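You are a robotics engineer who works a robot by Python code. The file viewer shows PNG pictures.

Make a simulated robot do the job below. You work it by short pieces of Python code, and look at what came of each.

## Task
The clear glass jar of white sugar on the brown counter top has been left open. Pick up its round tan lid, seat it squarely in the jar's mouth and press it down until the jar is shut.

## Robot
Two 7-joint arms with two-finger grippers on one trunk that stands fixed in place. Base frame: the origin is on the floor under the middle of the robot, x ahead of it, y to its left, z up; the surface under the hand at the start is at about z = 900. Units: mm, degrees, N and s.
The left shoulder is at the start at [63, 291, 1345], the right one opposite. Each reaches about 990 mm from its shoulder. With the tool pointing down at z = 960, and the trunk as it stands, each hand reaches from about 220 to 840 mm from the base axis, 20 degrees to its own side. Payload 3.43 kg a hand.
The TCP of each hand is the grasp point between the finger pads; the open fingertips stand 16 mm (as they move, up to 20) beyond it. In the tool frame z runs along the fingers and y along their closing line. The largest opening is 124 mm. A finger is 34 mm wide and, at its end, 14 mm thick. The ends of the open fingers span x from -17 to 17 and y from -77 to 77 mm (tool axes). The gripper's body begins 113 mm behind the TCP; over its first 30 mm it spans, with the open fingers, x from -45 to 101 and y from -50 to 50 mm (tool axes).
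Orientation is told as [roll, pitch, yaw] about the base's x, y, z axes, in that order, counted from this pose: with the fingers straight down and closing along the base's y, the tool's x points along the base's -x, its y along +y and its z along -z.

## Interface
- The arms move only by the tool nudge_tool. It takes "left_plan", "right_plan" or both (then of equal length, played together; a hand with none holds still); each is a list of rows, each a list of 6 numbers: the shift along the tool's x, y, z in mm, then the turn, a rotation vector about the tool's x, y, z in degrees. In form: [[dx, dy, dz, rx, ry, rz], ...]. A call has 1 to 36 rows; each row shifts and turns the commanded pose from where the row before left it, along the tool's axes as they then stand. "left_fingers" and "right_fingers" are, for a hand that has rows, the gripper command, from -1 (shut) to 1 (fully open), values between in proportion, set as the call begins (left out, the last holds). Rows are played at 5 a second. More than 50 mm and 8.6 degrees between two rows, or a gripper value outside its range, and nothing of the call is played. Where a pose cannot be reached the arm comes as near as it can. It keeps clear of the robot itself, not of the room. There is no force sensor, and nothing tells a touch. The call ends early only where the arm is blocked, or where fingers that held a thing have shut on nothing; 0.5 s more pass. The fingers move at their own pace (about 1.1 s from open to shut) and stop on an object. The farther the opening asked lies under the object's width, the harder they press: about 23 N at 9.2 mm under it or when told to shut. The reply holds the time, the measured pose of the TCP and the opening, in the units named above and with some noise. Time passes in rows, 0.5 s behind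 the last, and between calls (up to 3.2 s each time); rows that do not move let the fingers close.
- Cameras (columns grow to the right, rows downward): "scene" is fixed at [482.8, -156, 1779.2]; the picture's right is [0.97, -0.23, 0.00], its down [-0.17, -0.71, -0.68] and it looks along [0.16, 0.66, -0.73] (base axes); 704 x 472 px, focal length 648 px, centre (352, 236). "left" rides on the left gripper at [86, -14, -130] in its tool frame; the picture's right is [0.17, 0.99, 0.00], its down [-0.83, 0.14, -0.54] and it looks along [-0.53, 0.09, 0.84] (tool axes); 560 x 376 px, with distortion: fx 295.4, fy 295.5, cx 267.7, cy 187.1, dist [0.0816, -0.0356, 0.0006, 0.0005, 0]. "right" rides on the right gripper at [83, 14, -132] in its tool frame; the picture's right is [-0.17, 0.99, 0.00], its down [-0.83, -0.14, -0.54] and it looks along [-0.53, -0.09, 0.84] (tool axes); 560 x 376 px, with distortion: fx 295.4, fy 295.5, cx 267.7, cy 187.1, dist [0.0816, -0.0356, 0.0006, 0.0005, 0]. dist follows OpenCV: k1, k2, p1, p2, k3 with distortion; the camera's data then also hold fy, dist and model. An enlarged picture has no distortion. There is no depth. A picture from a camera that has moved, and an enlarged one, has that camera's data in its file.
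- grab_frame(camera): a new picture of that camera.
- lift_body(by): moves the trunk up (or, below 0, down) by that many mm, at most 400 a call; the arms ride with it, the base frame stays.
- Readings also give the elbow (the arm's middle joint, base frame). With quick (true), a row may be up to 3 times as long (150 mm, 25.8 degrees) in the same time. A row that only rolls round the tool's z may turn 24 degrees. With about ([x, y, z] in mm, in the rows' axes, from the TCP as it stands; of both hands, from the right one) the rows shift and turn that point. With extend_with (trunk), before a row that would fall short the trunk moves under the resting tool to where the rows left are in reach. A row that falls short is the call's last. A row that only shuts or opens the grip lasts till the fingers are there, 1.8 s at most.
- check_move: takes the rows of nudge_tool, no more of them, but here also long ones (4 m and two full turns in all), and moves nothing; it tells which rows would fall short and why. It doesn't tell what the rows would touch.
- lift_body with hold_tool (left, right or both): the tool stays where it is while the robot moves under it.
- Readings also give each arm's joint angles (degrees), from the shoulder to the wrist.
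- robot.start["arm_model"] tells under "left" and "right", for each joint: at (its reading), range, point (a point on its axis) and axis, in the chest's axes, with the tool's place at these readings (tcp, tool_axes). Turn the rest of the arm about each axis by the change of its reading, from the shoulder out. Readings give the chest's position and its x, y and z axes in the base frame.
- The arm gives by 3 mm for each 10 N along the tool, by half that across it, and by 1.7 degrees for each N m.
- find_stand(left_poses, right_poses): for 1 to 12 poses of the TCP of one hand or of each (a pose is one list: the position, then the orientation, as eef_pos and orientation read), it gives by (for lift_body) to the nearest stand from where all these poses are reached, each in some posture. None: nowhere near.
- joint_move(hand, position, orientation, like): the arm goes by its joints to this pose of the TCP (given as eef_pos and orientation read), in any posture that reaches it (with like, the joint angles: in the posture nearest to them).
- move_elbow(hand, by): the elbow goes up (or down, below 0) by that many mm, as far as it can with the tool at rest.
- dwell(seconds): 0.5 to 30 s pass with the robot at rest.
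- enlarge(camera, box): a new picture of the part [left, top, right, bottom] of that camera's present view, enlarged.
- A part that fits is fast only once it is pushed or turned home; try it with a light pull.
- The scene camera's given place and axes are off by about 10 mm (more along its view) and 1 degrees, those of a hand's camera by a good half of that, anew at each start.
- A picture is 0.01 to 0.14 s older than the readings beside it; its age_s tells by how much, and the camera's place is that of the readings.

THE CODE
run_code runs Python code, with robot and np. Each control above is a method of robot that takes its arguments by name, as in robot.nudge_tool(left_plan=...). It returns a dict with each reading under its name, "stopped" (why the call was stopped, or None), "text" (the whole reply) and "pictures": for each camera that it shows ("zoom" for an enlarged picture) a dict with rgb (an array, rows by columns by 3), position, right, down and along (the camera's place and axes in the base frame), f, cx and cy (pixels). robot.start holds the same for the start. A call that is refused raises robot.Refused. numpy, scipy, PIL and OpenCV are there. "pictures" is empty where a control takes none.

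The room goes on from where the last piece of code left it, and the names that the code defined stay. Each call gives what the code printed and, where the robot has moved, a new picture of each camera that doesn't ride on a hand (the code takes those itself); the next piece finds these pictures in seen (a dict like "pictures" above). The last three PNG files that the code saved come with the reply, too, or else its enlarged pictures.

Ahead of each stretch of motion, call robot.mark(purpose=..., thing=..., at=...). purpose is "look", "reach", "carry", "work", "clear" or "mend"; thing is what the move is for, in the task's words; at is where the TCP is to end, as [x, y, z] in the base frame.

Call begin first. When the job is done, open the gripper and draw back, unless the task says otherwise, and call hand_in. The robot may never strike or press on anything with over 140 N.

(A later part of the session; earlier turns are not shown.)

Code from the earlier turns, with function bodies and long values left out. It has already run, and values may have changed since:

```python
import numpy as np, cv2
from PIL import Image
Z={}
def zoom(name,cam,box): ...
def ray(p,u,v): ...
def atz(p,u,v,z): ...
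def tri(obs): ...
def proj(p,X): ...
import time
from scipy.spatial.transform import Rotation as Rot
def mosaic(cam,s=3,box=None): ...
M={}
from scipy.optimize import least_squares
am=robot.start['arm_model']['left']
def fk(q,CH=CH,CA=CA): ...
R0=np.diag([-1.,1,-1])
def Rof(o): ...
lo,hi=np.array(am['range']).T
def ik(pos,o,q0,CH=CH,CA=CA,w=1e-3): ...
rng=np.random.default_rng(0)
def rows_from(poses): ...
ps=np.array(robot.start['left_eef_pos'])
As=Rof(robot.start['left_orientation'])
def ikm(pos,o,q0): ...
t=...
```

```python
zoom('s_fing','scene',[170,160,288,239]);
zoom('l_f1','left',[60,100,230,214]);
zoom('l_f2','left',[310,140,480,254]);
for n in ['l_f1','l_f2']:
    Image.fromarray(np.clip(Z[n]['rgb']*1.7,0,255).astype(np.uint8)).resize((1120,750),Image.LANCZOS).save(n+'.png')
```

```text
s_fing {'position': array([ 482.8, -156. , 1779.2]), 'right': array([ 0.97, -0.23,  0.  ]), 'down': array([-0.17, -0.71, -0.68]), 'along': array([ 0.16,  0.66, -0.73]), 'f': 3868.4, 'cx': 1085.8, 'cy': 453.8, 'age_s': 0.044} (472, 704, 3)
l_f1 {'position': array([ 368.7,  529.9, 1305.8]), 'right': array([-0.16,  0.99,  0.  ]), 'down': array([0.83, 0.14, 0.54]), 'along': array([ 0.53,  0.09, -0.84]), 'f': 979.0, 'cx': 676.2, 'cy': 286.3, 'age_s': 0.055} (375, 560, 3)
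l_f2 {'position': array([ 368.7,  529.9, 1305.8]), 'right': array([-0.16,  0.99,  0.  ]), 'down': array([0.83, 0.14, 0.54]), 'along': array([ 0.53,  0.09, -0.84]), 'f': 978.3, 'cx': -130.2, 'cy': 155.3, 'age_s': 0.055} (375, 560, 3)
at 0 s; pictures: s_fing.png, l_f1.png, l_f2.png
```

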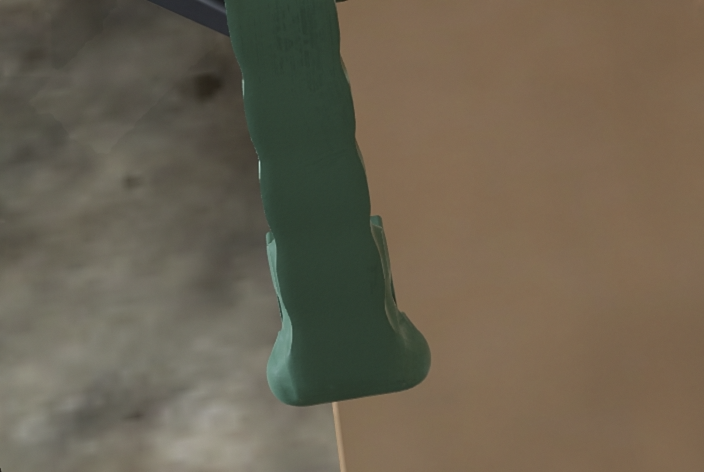

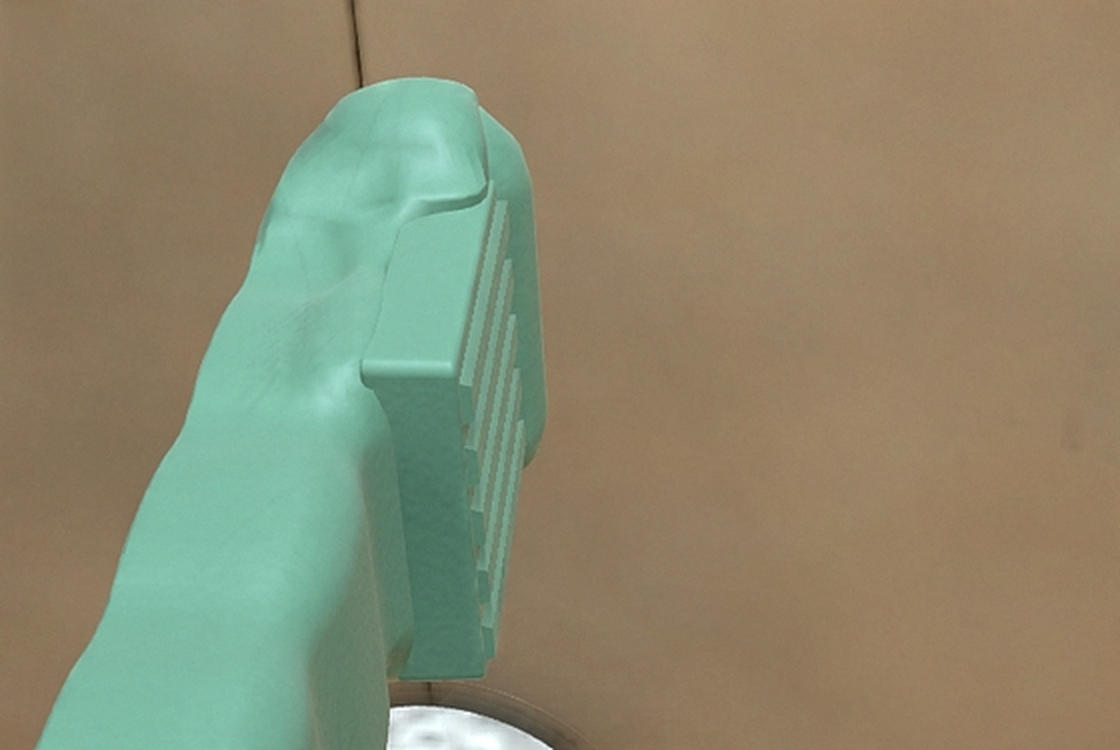

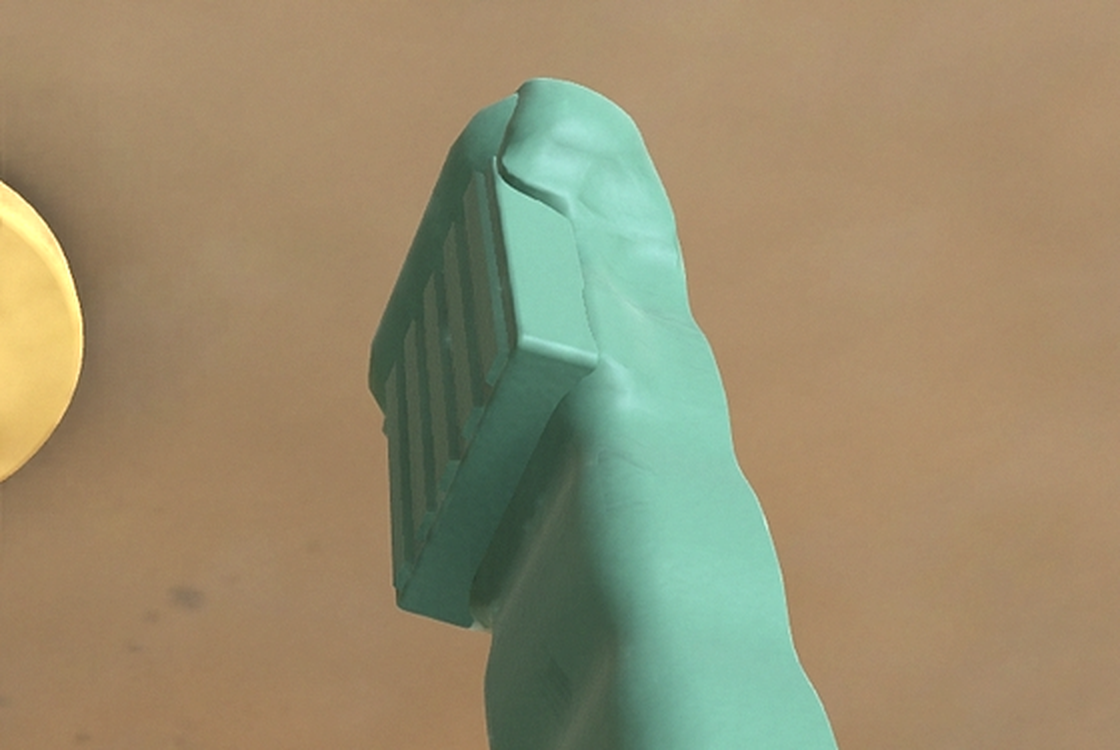

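View /workdir/runs/start0/scene0.png

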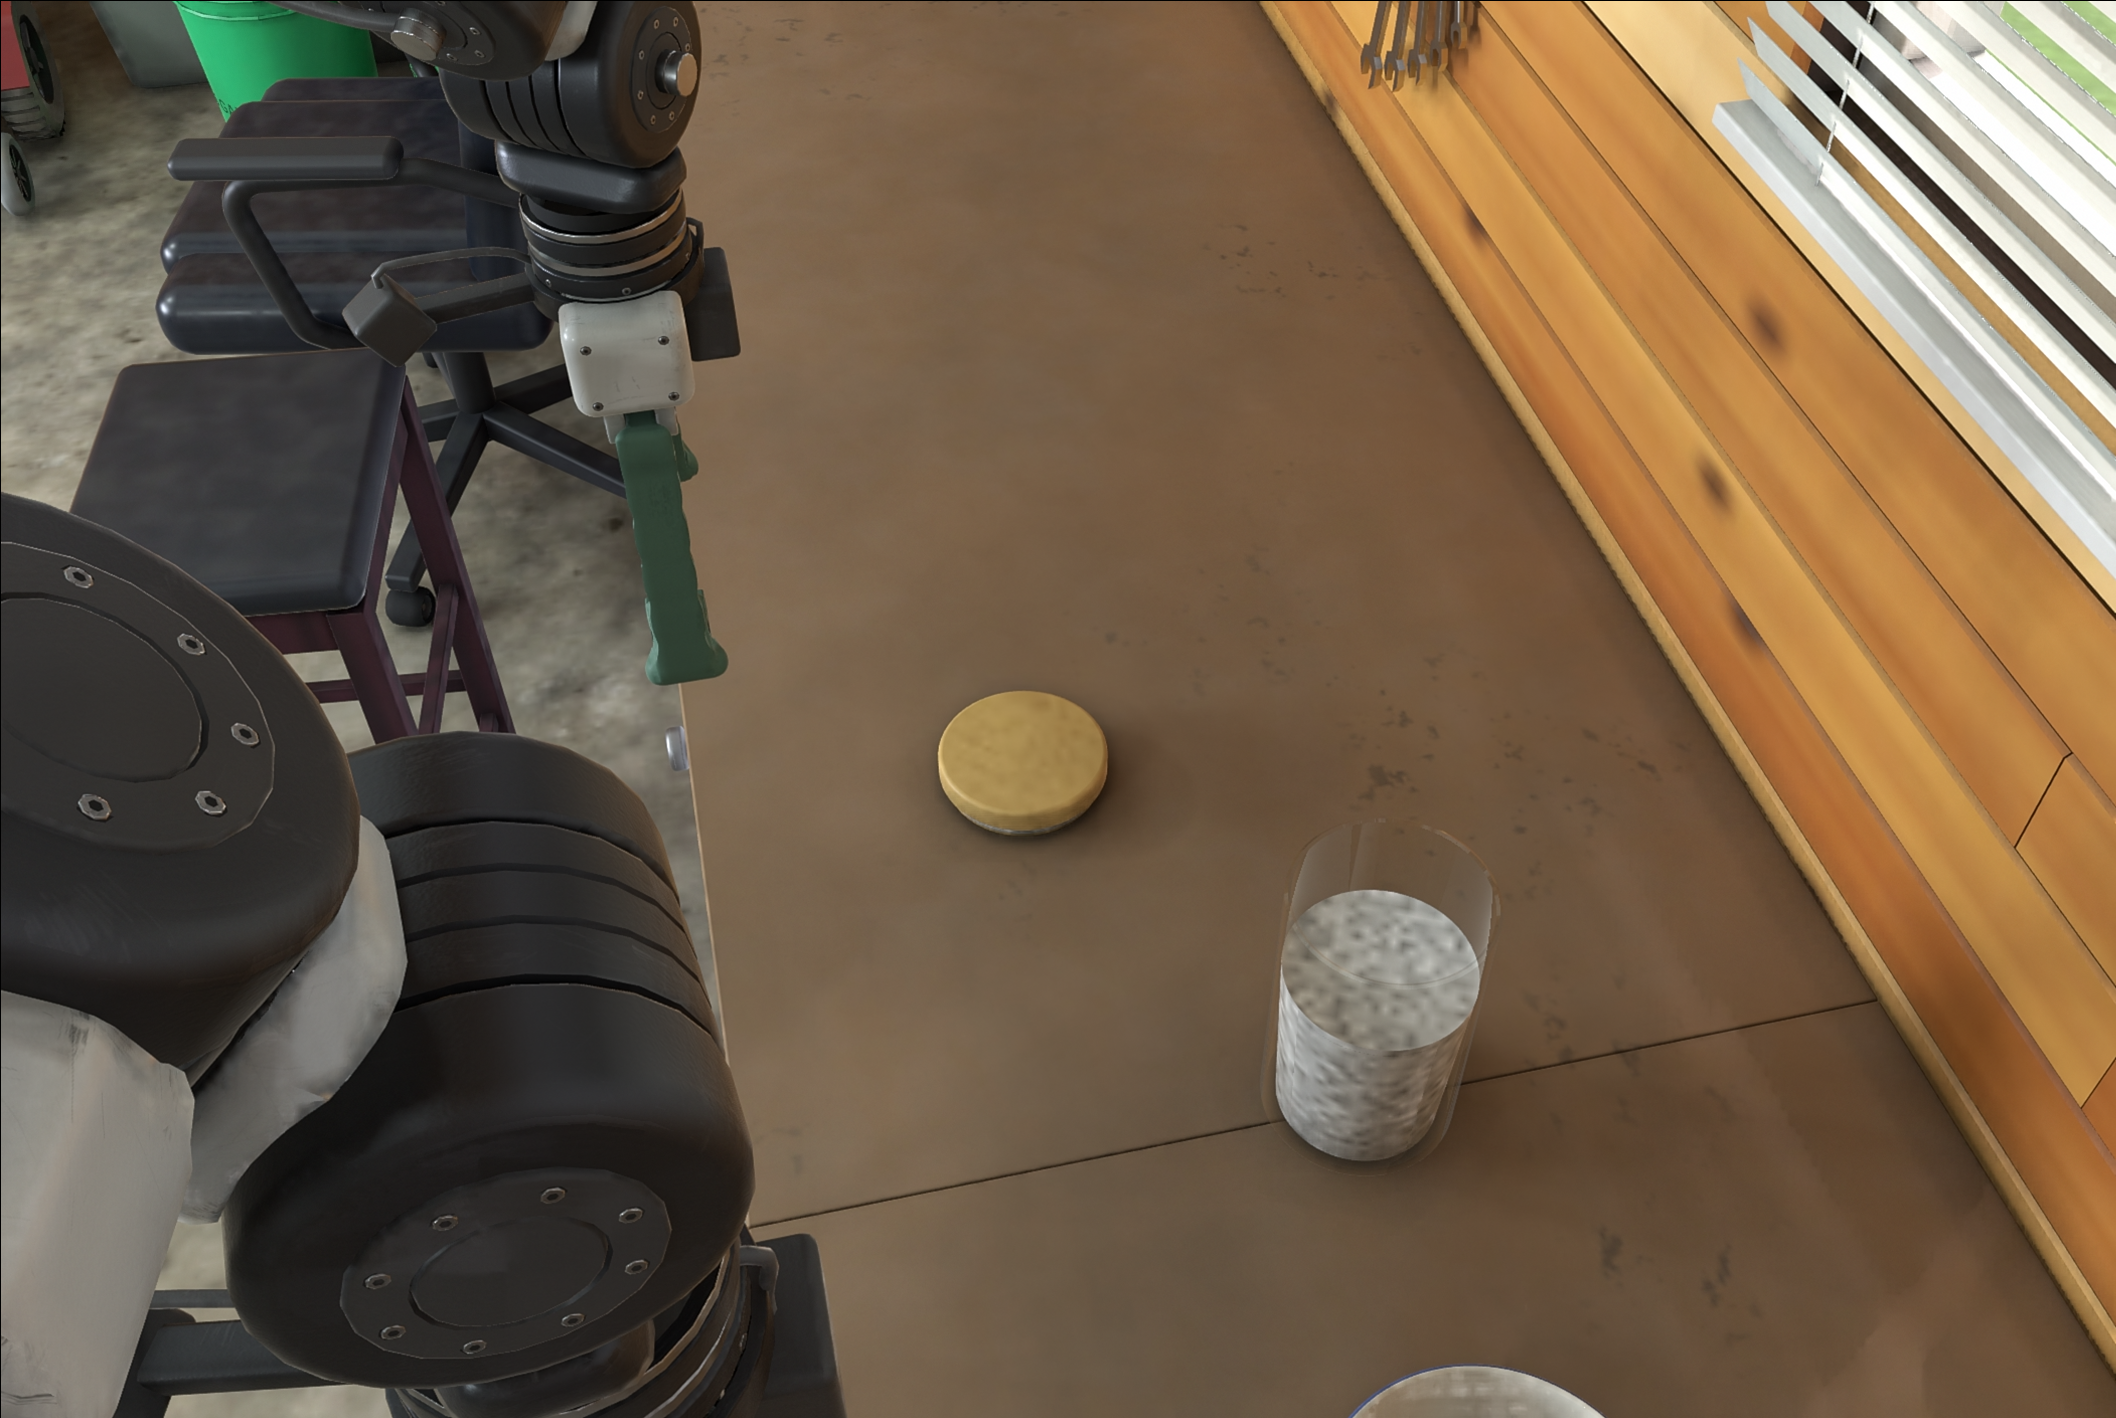

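```python
def totool(p,pos,A):
    q=dict(p);q['position']=A.T@(p['position']-pos)
    for k in ['right','down','along']:q[k]=A.T@p[k]
    return q
def mirror(p):
    q=dict(p)
    for k in ['position','right','down','along']:q[k]=p[k]*np.array([1,-1,1])
    return q
f1=mirror(totool(Z['l_f1'],ps,As));f2=totool(Z['l_f2'],ps,As)
FP=[((458,365),(520,340)),((492,183),(496,158)),((484,678),(398,605)),((364,368),(596,360)),((402,218),(570,208))]
for a,b in FP:
    print(tri([(f1,a[0]/2,a[1]/2),(f2,b[0]/2,b[1]/2)]))
def rect(p,z=900,x=(400,1100),y=(100,1000),s=1.5):
    xs=np.arange(x[0],x[1],1/s);ys=np.arange(y[1],y[0],-1/s);XX,YY=np.meshgrid(xs,ys)
    uv=proj(p,np.c_[XX.ravel(),YY.ravel(),np.full(XX.size,z)]).astype(np.float32)
    return cv2.remap(p['rgb'],uv[:,0].reshape(XX.shape),uv[:,1].reshape(XX.shape),cv2.INTER_CUBIC)
def hp(im):
    g=im[...,0].astype(np.float32);g=cv2.GaussianBlur(g,(0,0),1.2)-cv2.GaussianBlur(g,(0,0),12);return g
ims=[np.clip(128+9*hp(rect(M[n],s=1)),0,255).astype(np.uint8) for n in ['left0','scene0','right0']]
Image.fromarray(np.hstack(ims)).save('rect.png')
```

```text
(array([-16.79,  89.74,  49.66]), [np.float64(0.24176878546791214), np.float64(0.24176878546791492)])
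(array([-17.72, 103.53,  97.2 ]), [np.float64(0.6172319367076206), np.float64(0.6172319367076162)])
(array([-56.  ,  89.73,  49.5 ]), [np.float64(0.5971058818461772), np.float64(0.5971058818462155)])
(array([-18.09,  98.93,  49.26]), [np.float64(0.5804834554528705), np.float64(0.5804834554528617)])
(array([-18.07, 109.5 ,  85.5 ]), [np.float64(0.9816858393117331), np.float64(0.9816858393117296)])
at 0 s; pictures: none, as the robot has not moved
```

View /workdir/runs/start0/rect.png

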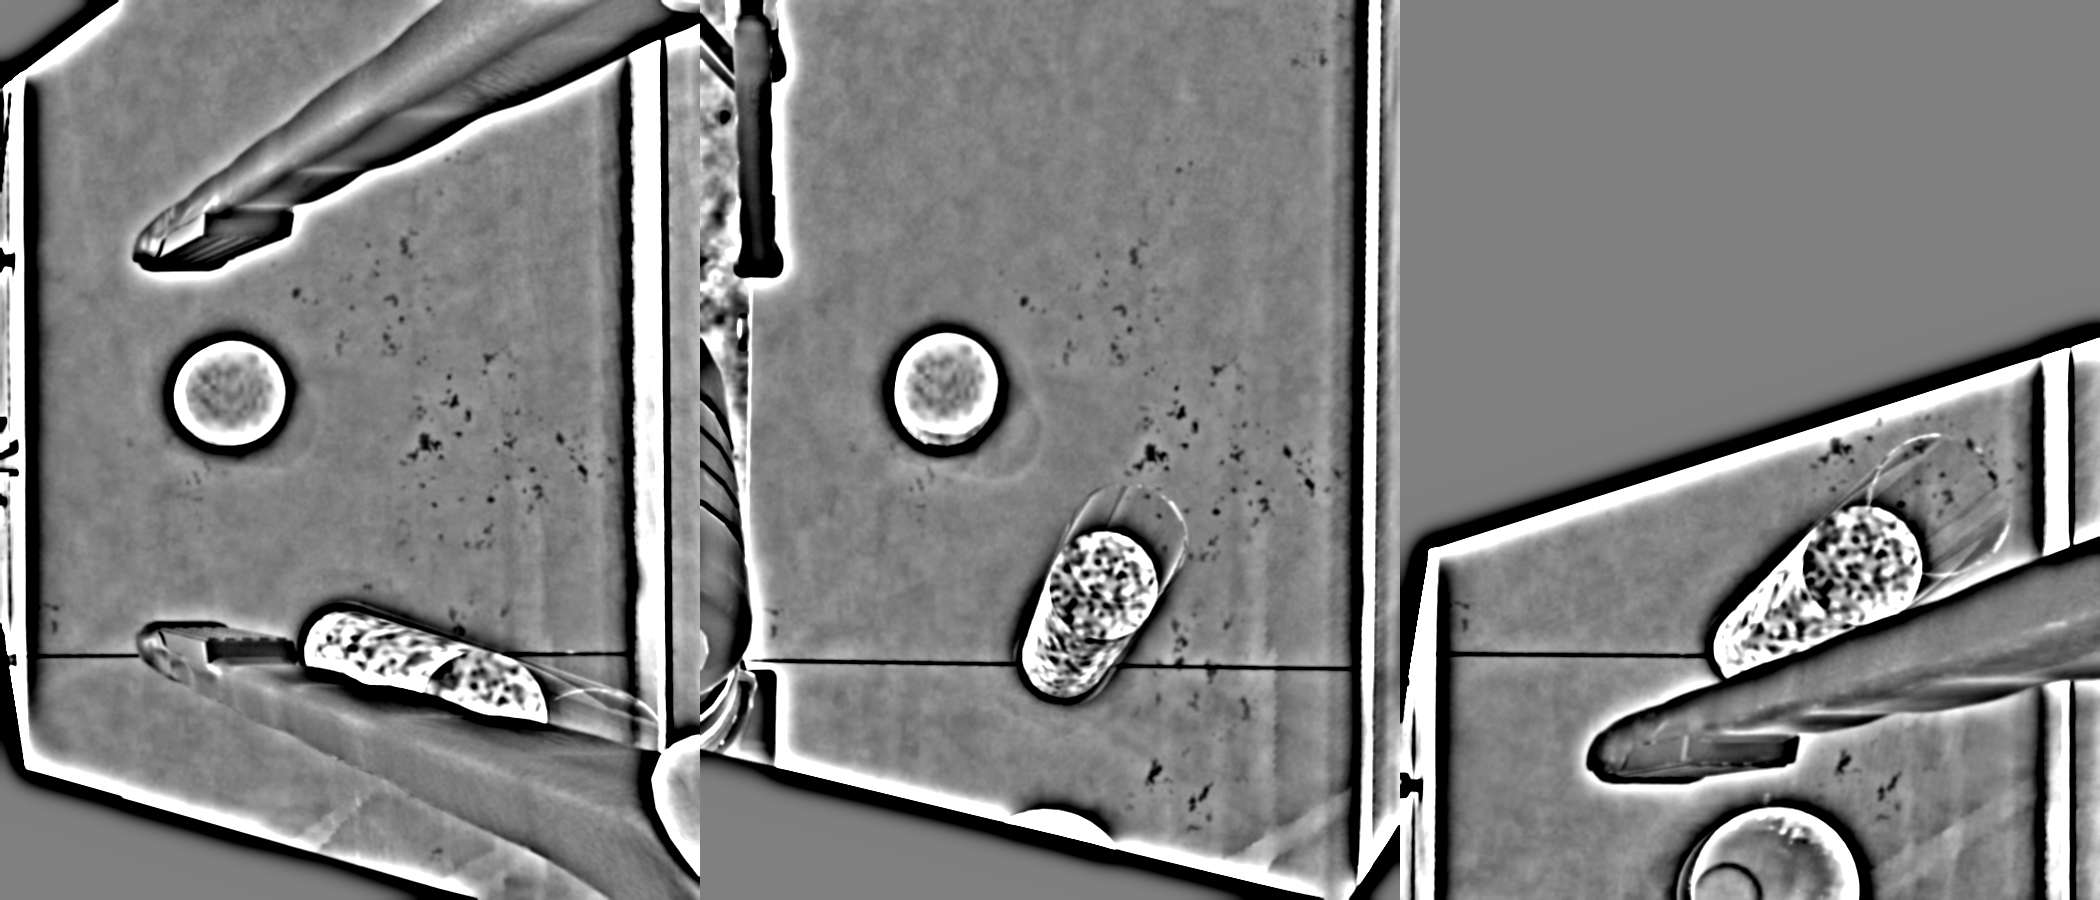

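```python
SP=[(1024,301),(1136,256),(1120,312),(1120,350),(1070,352),(1218,371),(1181,411),(1152,455),(1195,428),(1235,454),(1288,452),(1308,482),(1217,511),(1264,504),(1154,772),(1200,797),(775,622),(1178,168),(1212,548),(1104,290),(1083,281),(915,485),(1180,640),(1228,625),(1180,388)]
SW=np.array([[400+u-700,1000-v,900] for u,v in SP],float)
SUV=proj(M['scene0'],SW)
def patch(p,c,h,s=2):
    xs=np.arange(-h*s,h*s+1)/s;XX,YY=np.meshgrid(c[0]+xs,c[1]+xs)
    uv=proj(p,np.c_[XX.ravel(),YY.ravel(),np.full(XX.size,c[2])]).astype(np.float32)
    im=cv2.remap(p['rgb'],uv[:,0].reshape(XX.shape),uv[:,1].reshape(XX.shape),cv2.INTER_CUBIC)
    g=im[...,0].astype(np.float32);return np.clip(cv2.GaussianBlur(g,(0,0),2)-cv2.GaussianBlur(g,(0,0),10),-15,8)
def match(pa,ca,pb,cb,h=16,srch=14,s=2):
    T=patch(pa,ca,h);I=patch(pb,cb,h+srch);r=cv2.matchTemplate(I,T,cv2.TM_CCOEFF_NORMED)
    j,i=np.unravel_index(r.argmax(),r.shape)
    if min(i,j)==0 or max(i,j)==r.shape[0]-1:return None,0
    dx=.5*(r[j,i-1]-r[j,i+1])/(r[j,i-1]-2*r[j,i]+r[j,i+1]);dy=.5*(r[j-1,i]-r[j+1,i])/(r[j-1,i]-2*r[j,i]+r[j+1,i])
    return cb+np.array([(i+dx)/s-srch,(j+dy)/s-srch,0]),r.max()
OBS=[('scene0',k,SUV[k]) for k in range(len(SW))]
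for n,off in [('left0',[-27,11,0]),('right0',[-14,8,0])]:
    for k,c in enumerate(SW):
        X,sc=match(M['scene0'],c,M[n],c+off)
        if sc>0.68: OBS.append((n,k,proj(M[n],X)[0]));print(n,k,X-c,round(sc,2))
TOOL={'left0':(ps,As),'right0':(np.array(robot.start['right_eef_pos']),Rof(robot.start['right_orientation']))}
print(totool(M['left0'],ps,As)['position'],[totool(M['left0'],ps,As)[k] for k in ['right','down','along']])
print(robot.grab_frame(camera='left')['text'])
```

```text
left0 0 [-27.8    8.46   0.  ] 0.97
left0 1 [-29.62  10.45   0.  ] 0.97
left0 2 [-28.46  10.07   0.  ] 0.96
left0 3 [-27.69  10.09   0.  ] 0.95
left0 4 [-27.19   9.41   0.  ] 0.93
left0 5 [-28.06  11.95   0.  ] 0.97
left0 6 [-26.99  11.3    0.  ] 0.98
left0 7 [-25.7   10.93   0.  ] 0.97
left0 8 [-26.84  11.36   0.  ] 0.98
left0 9 [-26.69  12.33   0.  ] 0.95
left0 10 [-27.32  13.48   0.  ] 0.97
left0 11 [-26.92  13.71   0.  ] 0.97
left0 12 [-25.49  12.22   0.  ] 0.97
left0 13 [-25.94  12.95   0.  ] 0.96
left0 16 [-19.15   4.38   0.  ] 0.97
left0 18 [-24.6   12.03   0.  ] 0.95
left0 19 [-28.69   9.56   0.  ] 0.88
left0 20 [-28.37   8.99   0.  ] 0.79
left0 21 [-23.11   6.74   0.  ] 0.88
left0 23 [-22.92  13.01   0.  ] 0.91
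left0 24 [-27.31  11.26   0.  ] 0.95
right0 7 [-14.82   7.07   0.  ] 0.95
right0 10 [-17.25   7.53   0.  ] 0.88
right0 11 [-17.15   7.96   0.  ] 0.95
right0 13 [-16.16   8.14   0.  ] 0.94
right0 14 [-10.83   9.81   0.  ] 0.98
right0 15 [-11.41  10.24   0.  ] 0.97
right0 16 [-8.66  6.43  0.  ] 0.97
[  86.5  -14.6 -130. ] [array([ 0.16,  0.99, -0.  ]), array([-0.83,  0.14, -0.54]), array([-0.53,  0.09,  0.84])]
taken
at 0 s; pictures: none, as the robot has not moved
```

```python
def corr(p,c):
    B=np.c_[p['right'],p['down'],p['along']];U,_,Vt=np.linalg.svd(B);B=U@Vt
    q=dict(p);q['position']=p['position']+B@c[:3];B2=B@Rot.from_rotvec(np.radians(c[3:6])).as_matrix()
    q['right'],q['down'],q['along']=B2.T;return q
CI={'scene':0,'left':6,'right':12}
EXTRA=[]
def ba(verbose=True):
    names=sorted({o[0] for o in OBS if M[o[0]]['cam']=='left'})
    def cams(x):
        out={}
        for n in {o[0] for o in OBS}:
            c=x[CI[M[n]['cam']]:][:6].copy()
            if n in names:c=c+x[19+6*names.index(n):][:6]
            out[n]=corr(M[n],c)
        return out
    byk={}
    for n,k,uv in OBS:byk.setdefault(k,[]).append((n,uv))
    def f(x):
        C=cams(x);r=[]
        for k,l in byk.items():
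            if len(l)<2:continue
            X=np.array([atz(C[n],*uv,900+x[18])[:2] for n,uv in l]);r+=list(((X-X.mean(0))/0.2).ravel())
        g1=mirror(totool(corr(Z['l_f1'],x[6:12]),ps,As));g2=totool(corr(Z['l_f2'],x[6:12]),ps,As)
        T=[tri([(g1,a[0]/2,a[1]/2),(g2,b[0]/2,b[1]/2)]) for a,b in FP]
        for a,b in FP:
            o1,d1=ray(g1,a[0]/2,a[1]/2);o2,d2=ray(g2,b[0]/2,b[1]/2);nn=np.cross(d1,d2);r.append((o1-o2)@nn/np.linalg.norm(nn)/0.4)
        r+=[(T[0][0][0]+T[2][0][0])/2/0.5,(T[1][0][1]-63)/2,(T[1][0][2]-7)/2]
        for e in EXTRA:r+=list(e(x))
        r+=list(x[0:3]/[8,8,14])+list(x[3:6]/0.8)+list(x[6:9]/4)+list(x[9:12]/.5)+list(x[12:15]/4)+list(x[15:18]/.5)+[x[18]/4]
        for i in range(len(names)):r+=list(x[19+6*i:][:6]/[.4,.4,.4,.06,.06,.06])
        f.T=T;return np.array(r)
    x0=np.zeros(19+6*len(names));x0[6]=5
    s=least_squares(f,x0,loss='soft_l1',f_scale=2);x=s.x;sd=np.sqrt(np.diag(np.linalg.inv(s.jac.T@s.jac)))
    if verbose:
        for c,i in CI.items():print(c,x[i:i+6],'+-',sd[i:i+6])
        print('counter',900+x[18],sd[18],'rms',np.sqrt(np.mean(s.fun**2)),'max',abs(s.fun).max());f(x);print([t[0] for t in f.T]);print(x[19:].reshape(-1,6))
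    return x,cams(x)
XC,C=ba()
def cc(p,cam):return corr(p,XC[CI[cam]:][:6])
print('lid',tri([(cc(Z['s_lid'],'scene'),347,215),(cc(Z['l_lid'],'left'),280,200)]))
print('sugar top',tri([(cc(Z['s_jar'],'scene'),357,214),(cc(Z['r_jar'],'right'),322,205)]))
print('rim',tri([(cc(Z['s_jar'],'scene'),373,128),(cc(Z['r_jar'],'right'),385,274)]))
```

```text
scene [-0.42 -0.14  6.69  0.34 -0.78 -0.43] +- [3.29 2.44 5.34 0.11 0.14 0.1 ]
left [ 4.03  9.9   3.22 -0.05 -0.05  0.35] +- [0.42 1.1  2.36 0.09 0.15 0.08]
right [-1.11 -2.35 -1.37 -0.22  0.38 -0.02] +- [3.   1.9  2.49 0.09 0.12 0.11]
counter 900.2643738817188 2.881615300379875 rms 0.4168760434550439 max 2.4752405878112236
[array([ 13.08,  55.64, -21.29]), array([12.96, 63.73,  7.16]), array([-12.98,  56.73, -19.2 ]), array([ 12.06,  61.54, -21.17]), array([12.39, 67.78,  0.71])]
[[-0.    0.02  0.01  0.   -0.   -0.  ]]
lid (array([629.32, 609.18, 922.37]), [np.float64(0.32995594598755895), np.float64(0.32995594598750416)])
sugar top (array([ 753.31,  357.62, 1007.72]), [np.float64(1.5594571081683233), np.float64(1.559457108168545)])
rim (array([ 753.42,  358.06, 1059.95]), [np.float64(1.1736210112360486), np.float64(1.1736210112360828)])
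at 0 s; pictures: none, as the robot has not moved
```

```python
from scipy.spatial.transform import Slerp
CMD=[ps.copy(),As.copy()]
def ease(n):
    t=np.linspace(0,1,n+1);return (3*t**2-2*t**3)[1:]
def play(poses,fingers=None,**kw):
    global CMD,last
    rows=rows_from([tuple(CMD)]+poses)
    a=dict(left_plan=rows,**kw)
    if fingers is not None:a['left_fingers']=fingers
    last=robot.nudge_tool(**a);CMD=[np.array(poses[-1][0],float),poses[-1][1]]
    print('stopped:',last['stopped'],'| t',last['time'],'cmd',CMD[0],'pos',last['left_eef_pos'],last['left_orientation'],'grip',last['left_grip_width'],last['left_joint angles'],last['chest position'])
    return last
def line(p1,A1,n):
    p0,A0=CMD;sl=Slerp([0,1],Rot.from_matrix([A0,A1]))
    return [(p0+(np.array(p1)-p0)*s,sl(s).as_matrix()) for s in ease(n)]
AG=Rof([0,-25,-22])
G=np.array([627,609,928.]);PRE=G-AG[:,2]*70
print(robot.check_move(left_plan=rows_from([tuple(CMD)]+line(PRE,AG,9)+[(np.array(w,float),AG) for w in [G,(635,585,1060),(753,358,1125),(753,358,1060)]]))['text'])
robot.mark(purpose='reach',thing='round tan lid',at=[float(v) for v in PRE])
play(line(PRE,AG,9),1)
M['left1']=mosaic('left',3);Image.fromarray(M['left1']['rgb']).save('left1.png')
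TOOL['left1']=(np.array(last['left_eef_pos']),Rof(last['left_orientation']))
zoom('s1','scene',[245,150,421,290]);
```

```text
every row is in reach
stopped: None | t 2.2 cmd [599.57 620.08 991.44] pos [600.5, 621.8, 989.3] [-0.1, -25.2, -22.1] grip 124.0 [-32.0, 115.9, 20.4, 83.1, -27.7, 19.5, 92.6] [46.5, 0.6, 1352.5]
s1 {'position': array([ 482.8, -156. , 1779.2]), 'right': array([ 0.97, -0.23,  0.  ]), 'down': array([-0.17, -0.71, -0.68]), 'along': array([ 0.16,  0.66, -0.73]), 'f': 2186.1, 'cx': 416.1, 'cy': 289.9, 'age_s': 0.044} (472, 704, 3)
at 2 s; pictures: scene, left1.png, s1.png
```

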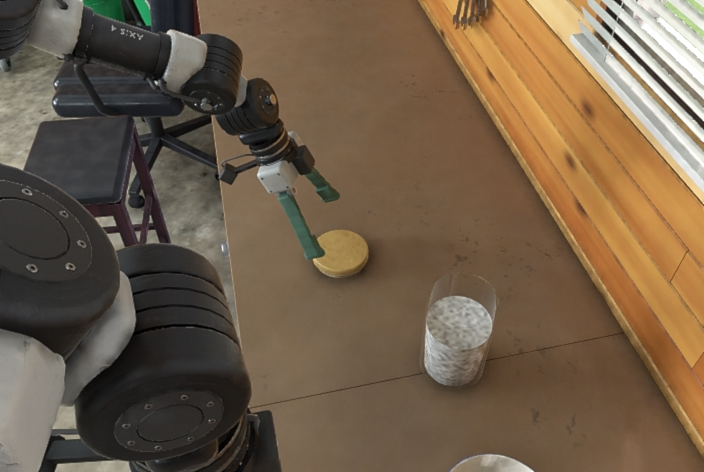

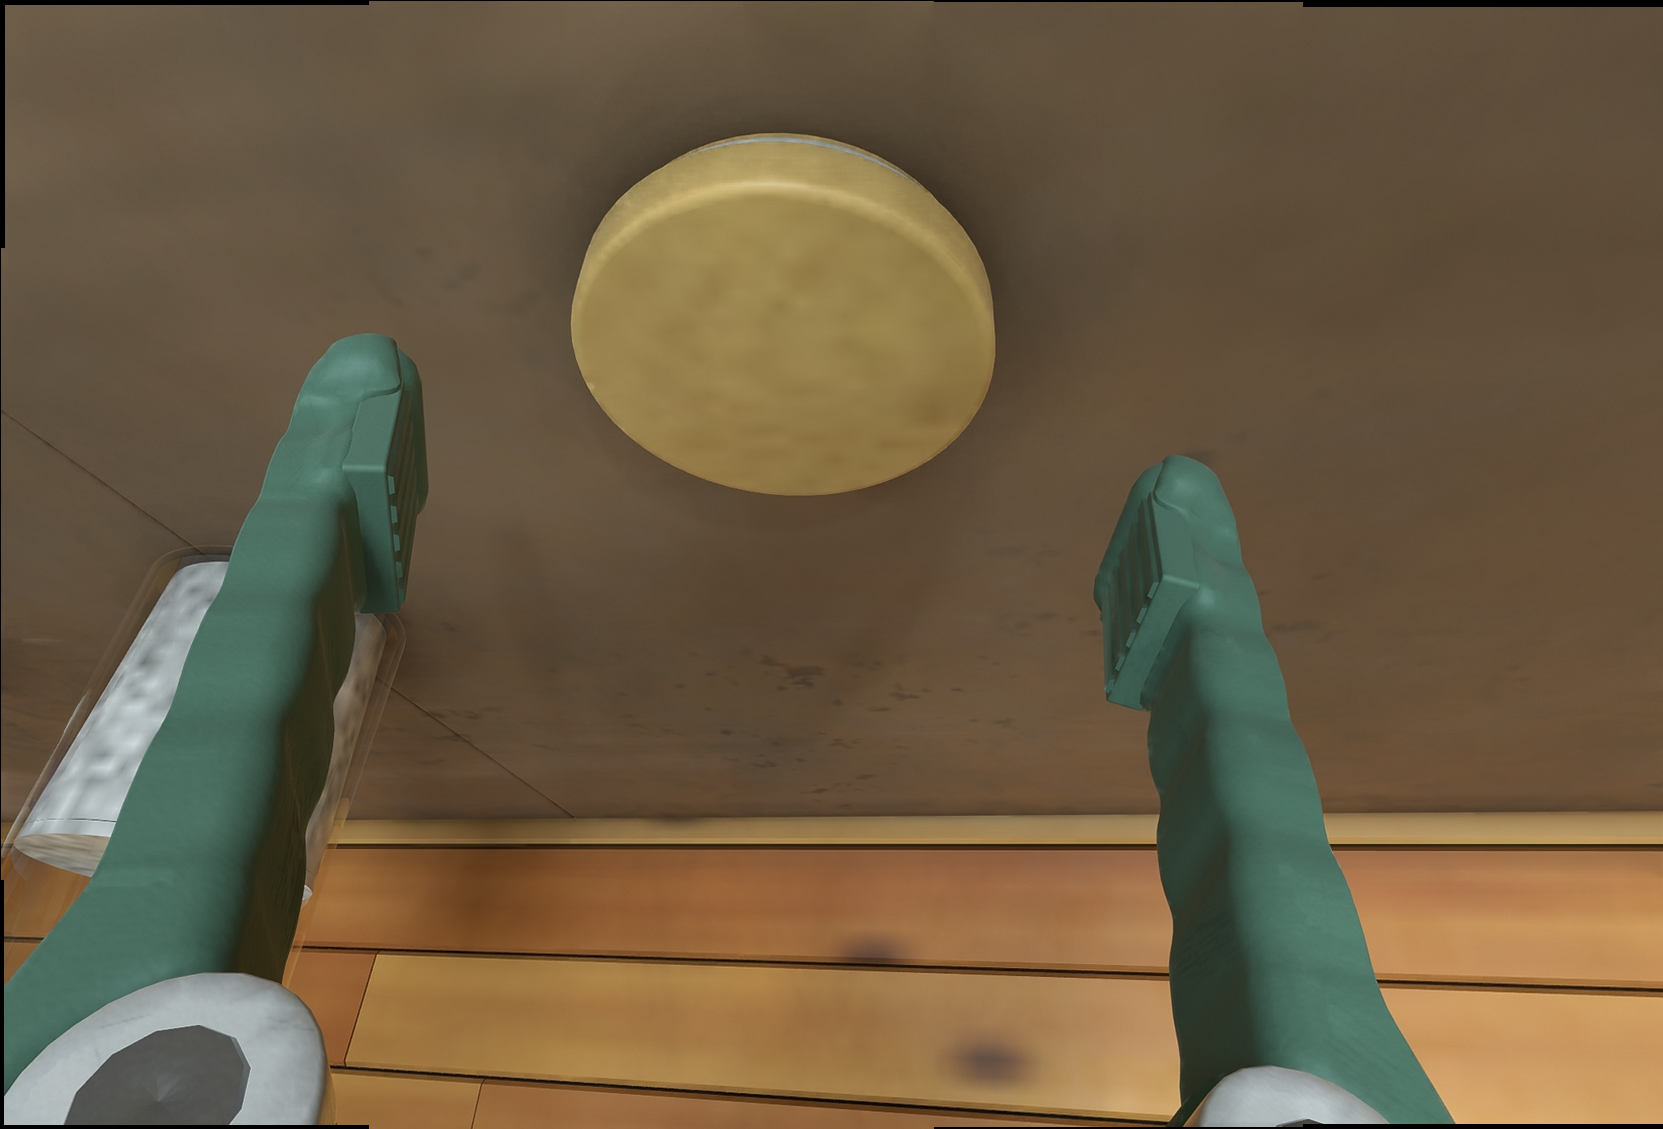

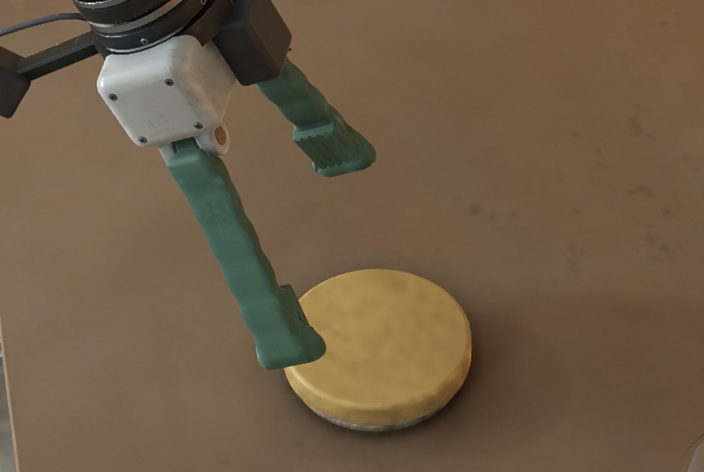

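```python
rd=[robot.grab_frame(camera='left') for i in range(3)]
print([r['pictures']['left']['position'] for r in rd],rd[0].keys(),M['left1']['poses'].std(0))
l1=cc(M['left1'],'left')
for k in range(len(SW)):
    c=atz(C['scene0'],*SUV[k],900+XC[18])
    X,sc=match(C['scene0'],c,l1,c)
    if sc>0.75: OBS.append(('left1',k,proj(l1,X)[0]));print(k,X-c,round(sc,2))
XC,C=ba()
from scipy.ndimage import map_coordinates
def sil(p,seed,rmax,n=120):
    im=p['rgb'].astype(np.float32);g=cv2.GaussianBlur(im[...,1],(0,0),0.8)
    m=((im[...,1]-im[...,2]>32)|(im[...,1]>110)).astype(np.uint8)
    m=cv2.morphologyEx(m,cv2.MORPH_OPEN,np.ones((3,3)))
    _,lab=cv2.connectedComponents(m);m=(lab==lab[seed[1],seed[0]]).astype(np.float32)
    out=[]
    for a in np.linspace(0,2*np.pi,n,endpoint=False):
        r=np.arange(0,rmax,.25);xs=seed[0]+r*np.cos(a);ys=seed[1]+r*np.sin(a)
        i=np.nonzero(map_coordinates(m,[ys,xs],order=1)>.5)[0].max()
        v=map_coordinates(g,[ys,xs],order=1);d=-np.gradient(v);d=np.convolve(d,np.ones(5)/5,'same');j=i-10+d[i-10:i+14].argmax()
        out.append((xs[j],ys[j]))
    return np.array(out)
SIL=[('scene',Z['s_lid'],sil(Z['s_lid'],(347,230),220)),('left',Z['l_lid'],sil(Z['l_lid'],(280,185),180)),('left',M['left1'],sil(M['left1'],(783,320),260))]
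def lidpts(L,A=np.eye(3),plug=True):
    x,y,zt,R,th,rf,Rp,hp_=L
    prof=[(R-rf+rf*np.cos(a),-rf+rf*np.sin(a)) for a in np.linspace(0,np.pi/2,6)]+[(R,-th)]+([(Rp,-th-hp_)] if plug else [])
    a=np.linspace(0,2*np.pi,180,endpoint=False)
    return np.vstack([np.c_[r*np.cos(a),r*np.sin(a),np.full(len(a),z)] for r,z in prof])@A.T+[x,y,zt]
def hulld(uv,pts):
    from scipy.spatial import ConvexHull
    E=ConvexHull(uv).equations;return (pts@E[:,:2].T+E[:,2]).max(1)
def lres(v):
    L=[*v[:5],v[5],40,10];r=[]
    for cam,p,s in SIL:
        q=C['left1'] if p is M['left1'] else cc(p,cam)
        r+=list(hulld(proj(q,lidpts(L,plug=False)),s)*np.linalg.norm(q['position']-L[:3])/q['f'])
    return np.r_[r,(v[5]-2.5)*2]
s=least_squares(lres,[629,609,925,49,15,2.5],loss='cauchy',f_scale=.4);print(s.x,np.median(abs(s.fun)))
LID=[*s.x,42,10]
ims=[]
for cam,p,pts in SIL:
    q=C['left1'] if p is M['left1'] else cc(p,cam)
    im=p['rgb'].copy()
    for u,v in pts:cv2.circle(im,(int(round(u)),int(round(v))),1,(255,0,0),-1)
    for u,v in proj(q,lidpts(LID,plug=False)[np.r_[360:540,1080:1260]]):im[int(round(v)),int(round(u))]=(0,255,255)
    c=pts.mean(0);ims.append(cv2.getRectSubPix(im,(480,420),tuple(map(float,c))))
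Image.fromarray(np.hstack(ims)).resize((2016,588),Image.LANCZOS).save('fit.png')
```

```text
[array([ 471. ,  657.9, 1072. ]), array([ 471. ,  657.9, 1072. ]), array([ 471. ,  657.9, 1072. ])] dict_keys(['stopped', 'text', 'taken', 'pictures']) [0. 0. 0.]
3 [ 0.14 -0.07  0.  ] 0.85
4 [-0.17  0.09  0.  ] 0.93
5 [0.39 0.51 0.  ] 0.95
6 [0.46 0.38 0.  ] 0.98
7 [0.43 0.17 0.  ] 0.97
8 [0.5  0.23 0.  ] 0.97
9 [0.7  0.22 0.  ] 0.92
10 [1.39 0.34 0.  ] 0.97
11 [1.61 0.33 0.  ] 0.95
12 [0.94 0.23 0.  ] 0.91
13 [1.29 0.21 0.  ] 0.96
17 [0.06 0.84 0.  ] 0.87
18 [ 0.92 -0.07  0.  ] 0.86
21 [-0.1   0.31  0.  ] 0.9
22 [ 0.75 -0.03  0.  ] 0.92
23 [1.36 0.17 0.  ] 0.79
24 [0.4  0.45 0.  ] 0.95
scene [ 1.09  0.19  7.33  0.34 -0.85 -0.43] +- [2.14 1.62 2.77 0.07 0.1  0.08]
left [ 4.23 10.34  3.71  0.04 -0.13  0.34] +- [0.27 0.96 1.48 0.06 0.1  0.07]
right [-1.17 -1.93 -0.64 -0.2   0.38 -0.06] +- [1.81 1.58 1.52 0.08 0.09 0.09]
counter 899.8736147954717 1.3624172666255159 rms 0.4300548571840853 max 2.583908168833607
[array([ 13.07,  55.26, -21.75]), array([12.65, 63.63,  7.24]), array([-12.95,  56.44, -19.45]), array([ 12.  ,  61.18, -21.53]), array([12.09, 67.66,  0.76])]
[[ 0.02 -0.01  0.01 -0.03  0.02 -0.02]
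 [-0.01  0.03  0.01  0.04 -0.03  0.01]]
[629.35 608.29 924.79  49.82  15.09   2.53] 0.11766393948727773
at 2 s; pictures: none, as the robot has not moved
```

View /workdir/runs/start0/fit.png

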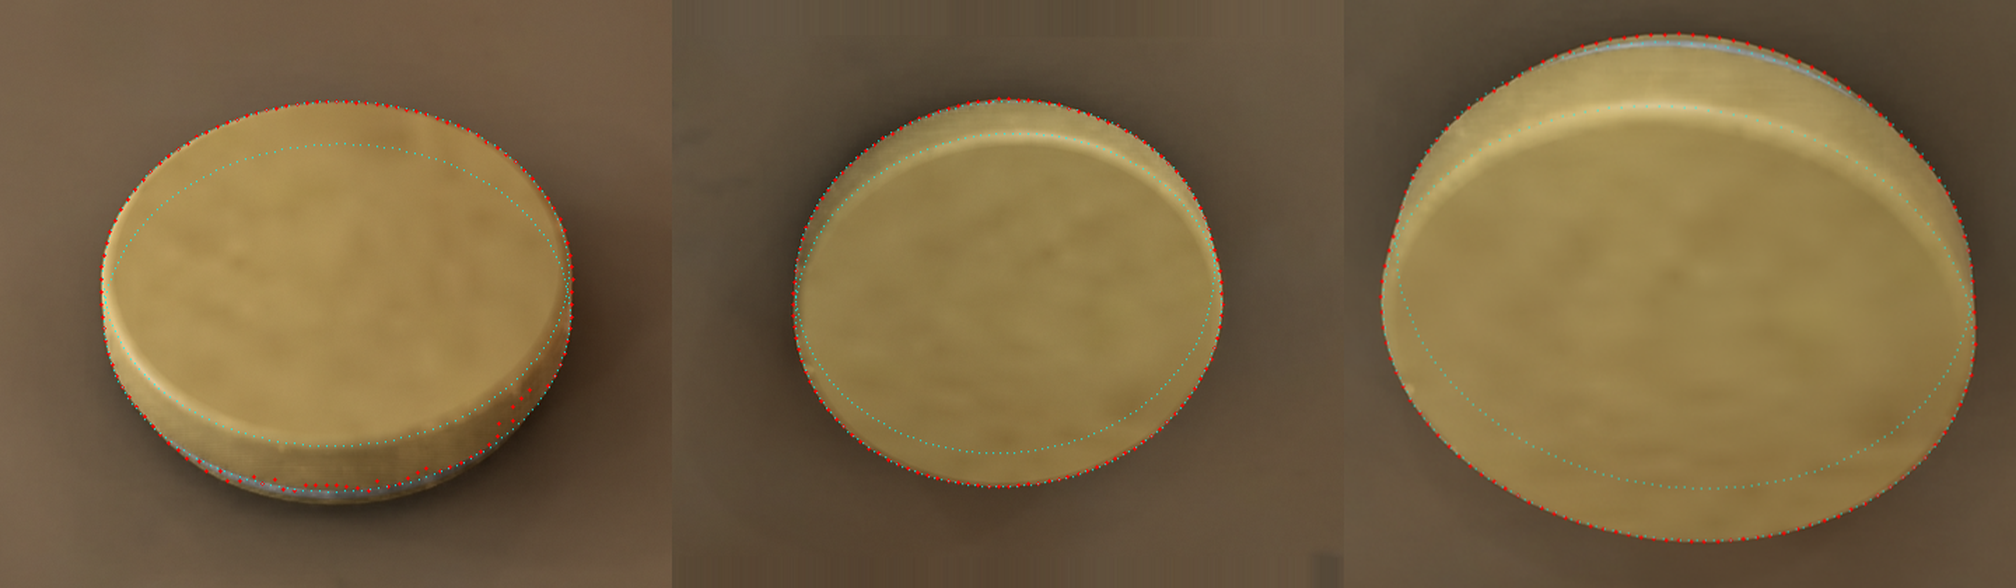

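```python
zoom('s_rim','scene',[403,264,521,343]);
zoom('r_rim','right',[456,216,550,279]);
zoom('s_sug','scene',[401,284,519,363]);
zoom('r_sug','right',[438,196,532,259]);
def enh(im,k=3):
    f=im.astype(np.float32);b=cv2.medianBlur(im,31).astype(np.float32);return np.clip(b+k*(f-b),0,255).astype(np.uint8)
for n in ['s_rim','r_rim']:
    Image.fromarray(cv2.resize(enh(Z[n]['rgb']),None,fx=2,fy=2,interpolation=cv2.INTER_CUBIC)).save(n+'.png')
```

```text
s_rim {'position': array([ 482.8, -156. , 1779.2]), 'right': array([ 0.97, -0.23,  0.  ]), 'down': array([-0.17, -0.71, -0.68]), 'along': array([ 0.16,  0.66, -0.73]), 'f': 3868.4, 'cx': -304.3, 'cy': -166.7, 'age_s': 0.044} (472, 704, 3)
r_rim {'position': array([ 349.9,   42.1, 1415.1]), 'right': array([ 0.17,  0.99, -0.  ]), 'down': array([ 0.83, -0.14,  0.54]), 'along': array([ 0.53, -0.09, -0.84]), 'f': 1803.3, 'cx': -1101.6, 'cy': -167.9, 'age_s': 0.03} (375, 560, 3)
s_sug {'position': array([ 482.8, -156. , 1779.2]), 'right': array([ 0.97, -0.23,  0.  ]), 'down': array([-0.17, -0.71, -0.68]), 'along': array([ 0.16,  0.66, -0.73]), 'f': 3868.4, 'cx': -292.3, 'cy': -286.0, 'age_s': 0.044} (472, 704, 3)
r_sug {'position': array([ 349.9,   42.1, 1415.1]), 'right': array([ 0.17,  0.99, -0.  ]), 'down': array([ 0.83, -0.14,  0.54]), 'along': array([ 0.53, -0.09, -0.84]), 'f': 1803.3, 'cx': -1000.4, 'cy': -51.6, 'age_s': 0.03} (375, 560, 3)
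at 2 s; pictures: r_sug.png, s_rim.png, r_rim.png
```

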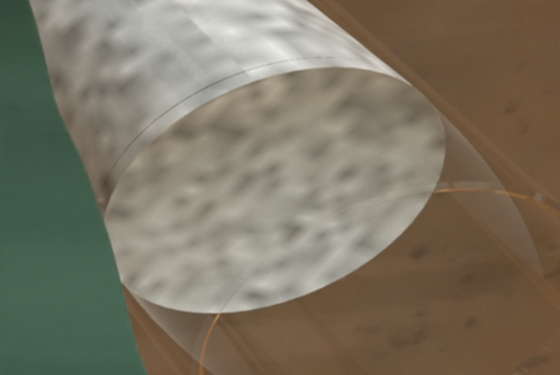

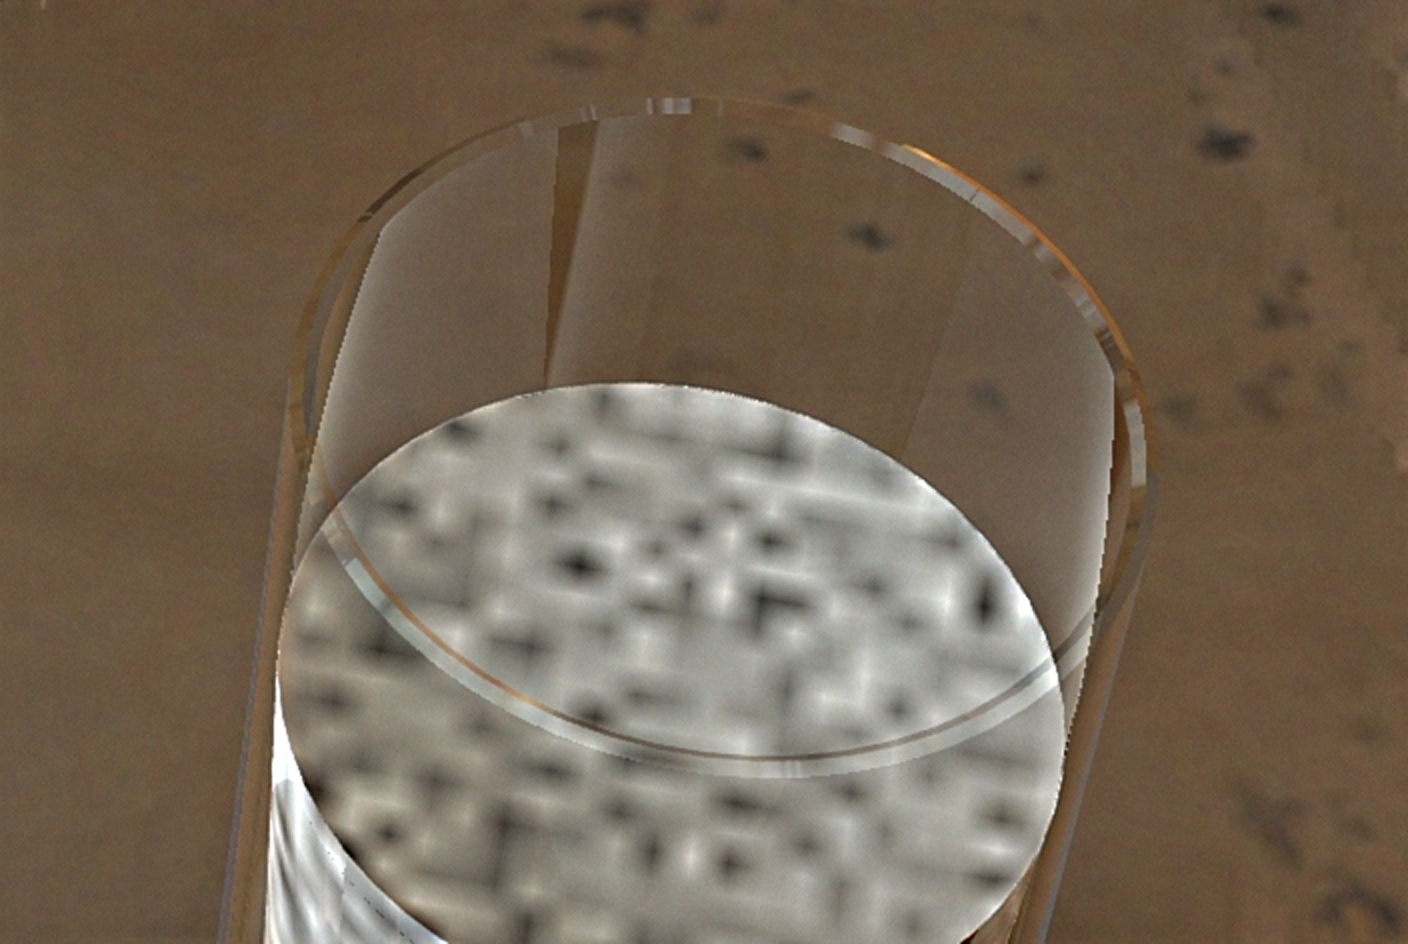

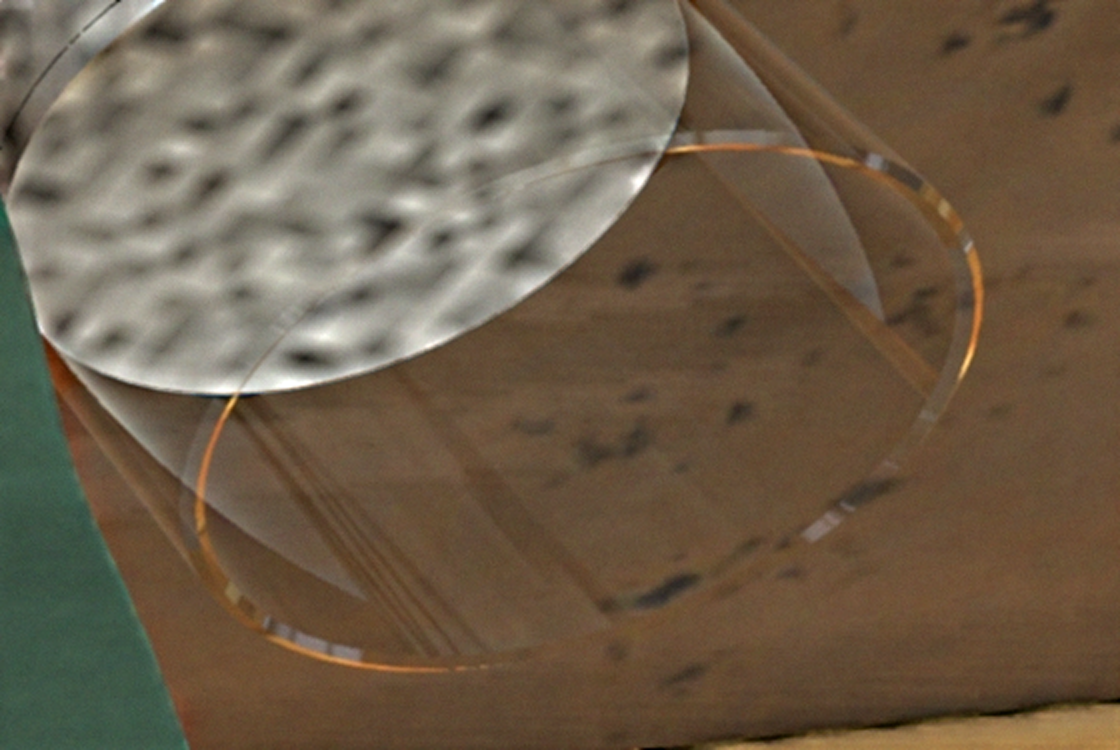

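```python
from scipy.spatial import cKDTree
aa=np.linspace(0,2*np.pi,360,endpoint=False)
def circ(x,y,z,r):return np.c_[x+r*np.cos(aa),y+r*np.sin(aa),np.full(len(aa),z)]
RS=np.array([(670,98),(520,121),(410,173),(360,217),(305,305),(289,400),(345,567),(420,653),(530,727),(660,770),(790,777),(940,751),(1040,700),(1150,545),(1156,440),(1110,318),(1030,220),(910,146)])/2
RR=np.array([(740,130),(875,153),(950,203),(984,290),(965,380),(895,487),(812,542),(430,672),(330,663),(228,600),(181,510),(205,415)])/2
qs=cc(Z['s_rim'],'scene');zr=dict(Z['r_rim']);zr.update({k:M['right0'][k] for k in ['position','right','down','along']});qr=cc(zr,'right')
s=least_squares(lambda v:np.r_[hulld(proj(qs,circ(*v)),RS)*.24,hulld(proj(qr,circ(*v)),RR)*.3],[753,358,1060,50]);print('rim',s.x,s.fun.std())
RIM=s.x
def sugaredge(q,v):
    from scipy.spatial import ConvexHull
    uv=proj(q,np.vstack([circ(v[0],v[1],v[2],v[4]),circ(v[0],v[1],v[3],v[4])]));h=uv[ConvexHull(uv).vertices];h=np.vstack([h,h[:1]])
    d=np.r_[0,np.cumsum(np.linalg.norm(np.diff(h,axis=0),axis=1))];t=np.linspace(0,d[-1],150,endpoint=False)
    pts=np.c_[np.interp(t,d,h[:,0]),np.interp(t,d,h[:,1])];tg=np.roll(pts,-1,0)-np.roll(pts,1,0);nr=np.c_[tg[:,1],-tg[:,0]];nr/=np.linalg.norm(nr,axis=1)[:,None]
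    im=q['rgb'].astype(np.float32);out=[]
    for p,n in zip(pts,nr):
        r=np.arange(-9,9,.25);xs=p[0]+r*n[0];ys=p[1]+r*n[1]
        R_,G_,B_=[map_coordinates(im[...,c],[ys,xs],order=1) for c in range(3)]
        if (G_-R_).max()>15 or B_.min()==0:continue
        g=np.convolve(-np.gradient(B_),np.ones(7),'same')
        if g.max()>18:out.append((xs[g.argmax()],ys[g.argmax()]))
    return np.array(out)
v=np.array([753,358,908,1008,44.])
for it in range(3):
    E={n:sugaredge(C[n],v) for n in C}
    s=least_squares(lambda v:np.concatenate([hulld(proj(C[n],np.vstack([circ(v[0],v[1],v[2],v[4]),circ(v[0],v[1],v[3],v[4])])),E[n]) for n in E]),v,loss='cauchy',f_scale=.8);v=s.x
    print(v,np.median(abs(s.fun)),{n:len(E[n]) for n in E})
SUG=v
for q,pts in [(qs,RS),(qr,RR)]:
    s=least_squares(lambda w:hulld(proj(q,circ(v[0],v[1],*w)),pts),[1060,50]);print(s.x,s.fun.std())
print('plug bottom radius',np.linalg.norm(atz(cc(Z['s_lid'],'scene'),338,382,900)[:2]-LID[:2]),np.linalg.norm(atz(C['left1'],782,133,900)[:2]-LID[:2]))
for z in [909,910,911,912]:print(z,np.linalg.norm(atz(cc(Z['s_lid'],'scene'),338,371,z)[:2]-LID[:2]),np.linalg.norm(atz(C['left1'],782,142,z)[:2]-LID[:2]))
```

```text
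rim [ 752.33  355.21 1063.37   49.98] 0.6772794552675381
[ 752.62  355.76  907.52 1012.98   44.57] 1.3437824802893772 {'right0': 98, 'left1': 57, 'scene0': 142, 'left0': 81}
[ 752.63  355.79  908.54 1012.15   45.35] 1.4506307049830411 {'right0': 102, 'left1': 75, 'scene0': 138, 'left0': 80}
[ 752.56  355.76  908.74 1012.14   45.4 ] 1.3905786343760838 {'right0': 100, 'left1': 82, 'scene0': 137, 'left0': 80}
[1061.73   49.97] 1.682792697255703
[1063.49   49.96] 1.8095919573703572
plug bottom radius 45.32175805140329 44.92715062850831
909 48.64447248114455 48.6333535885508
910 49.47997409119951 49.27234501020469
911 50.315568971451704 49.911506860018115
912 51.151252550981326 50.55083267333987
at 2 s; pictures: none, as the robot has not moved
```

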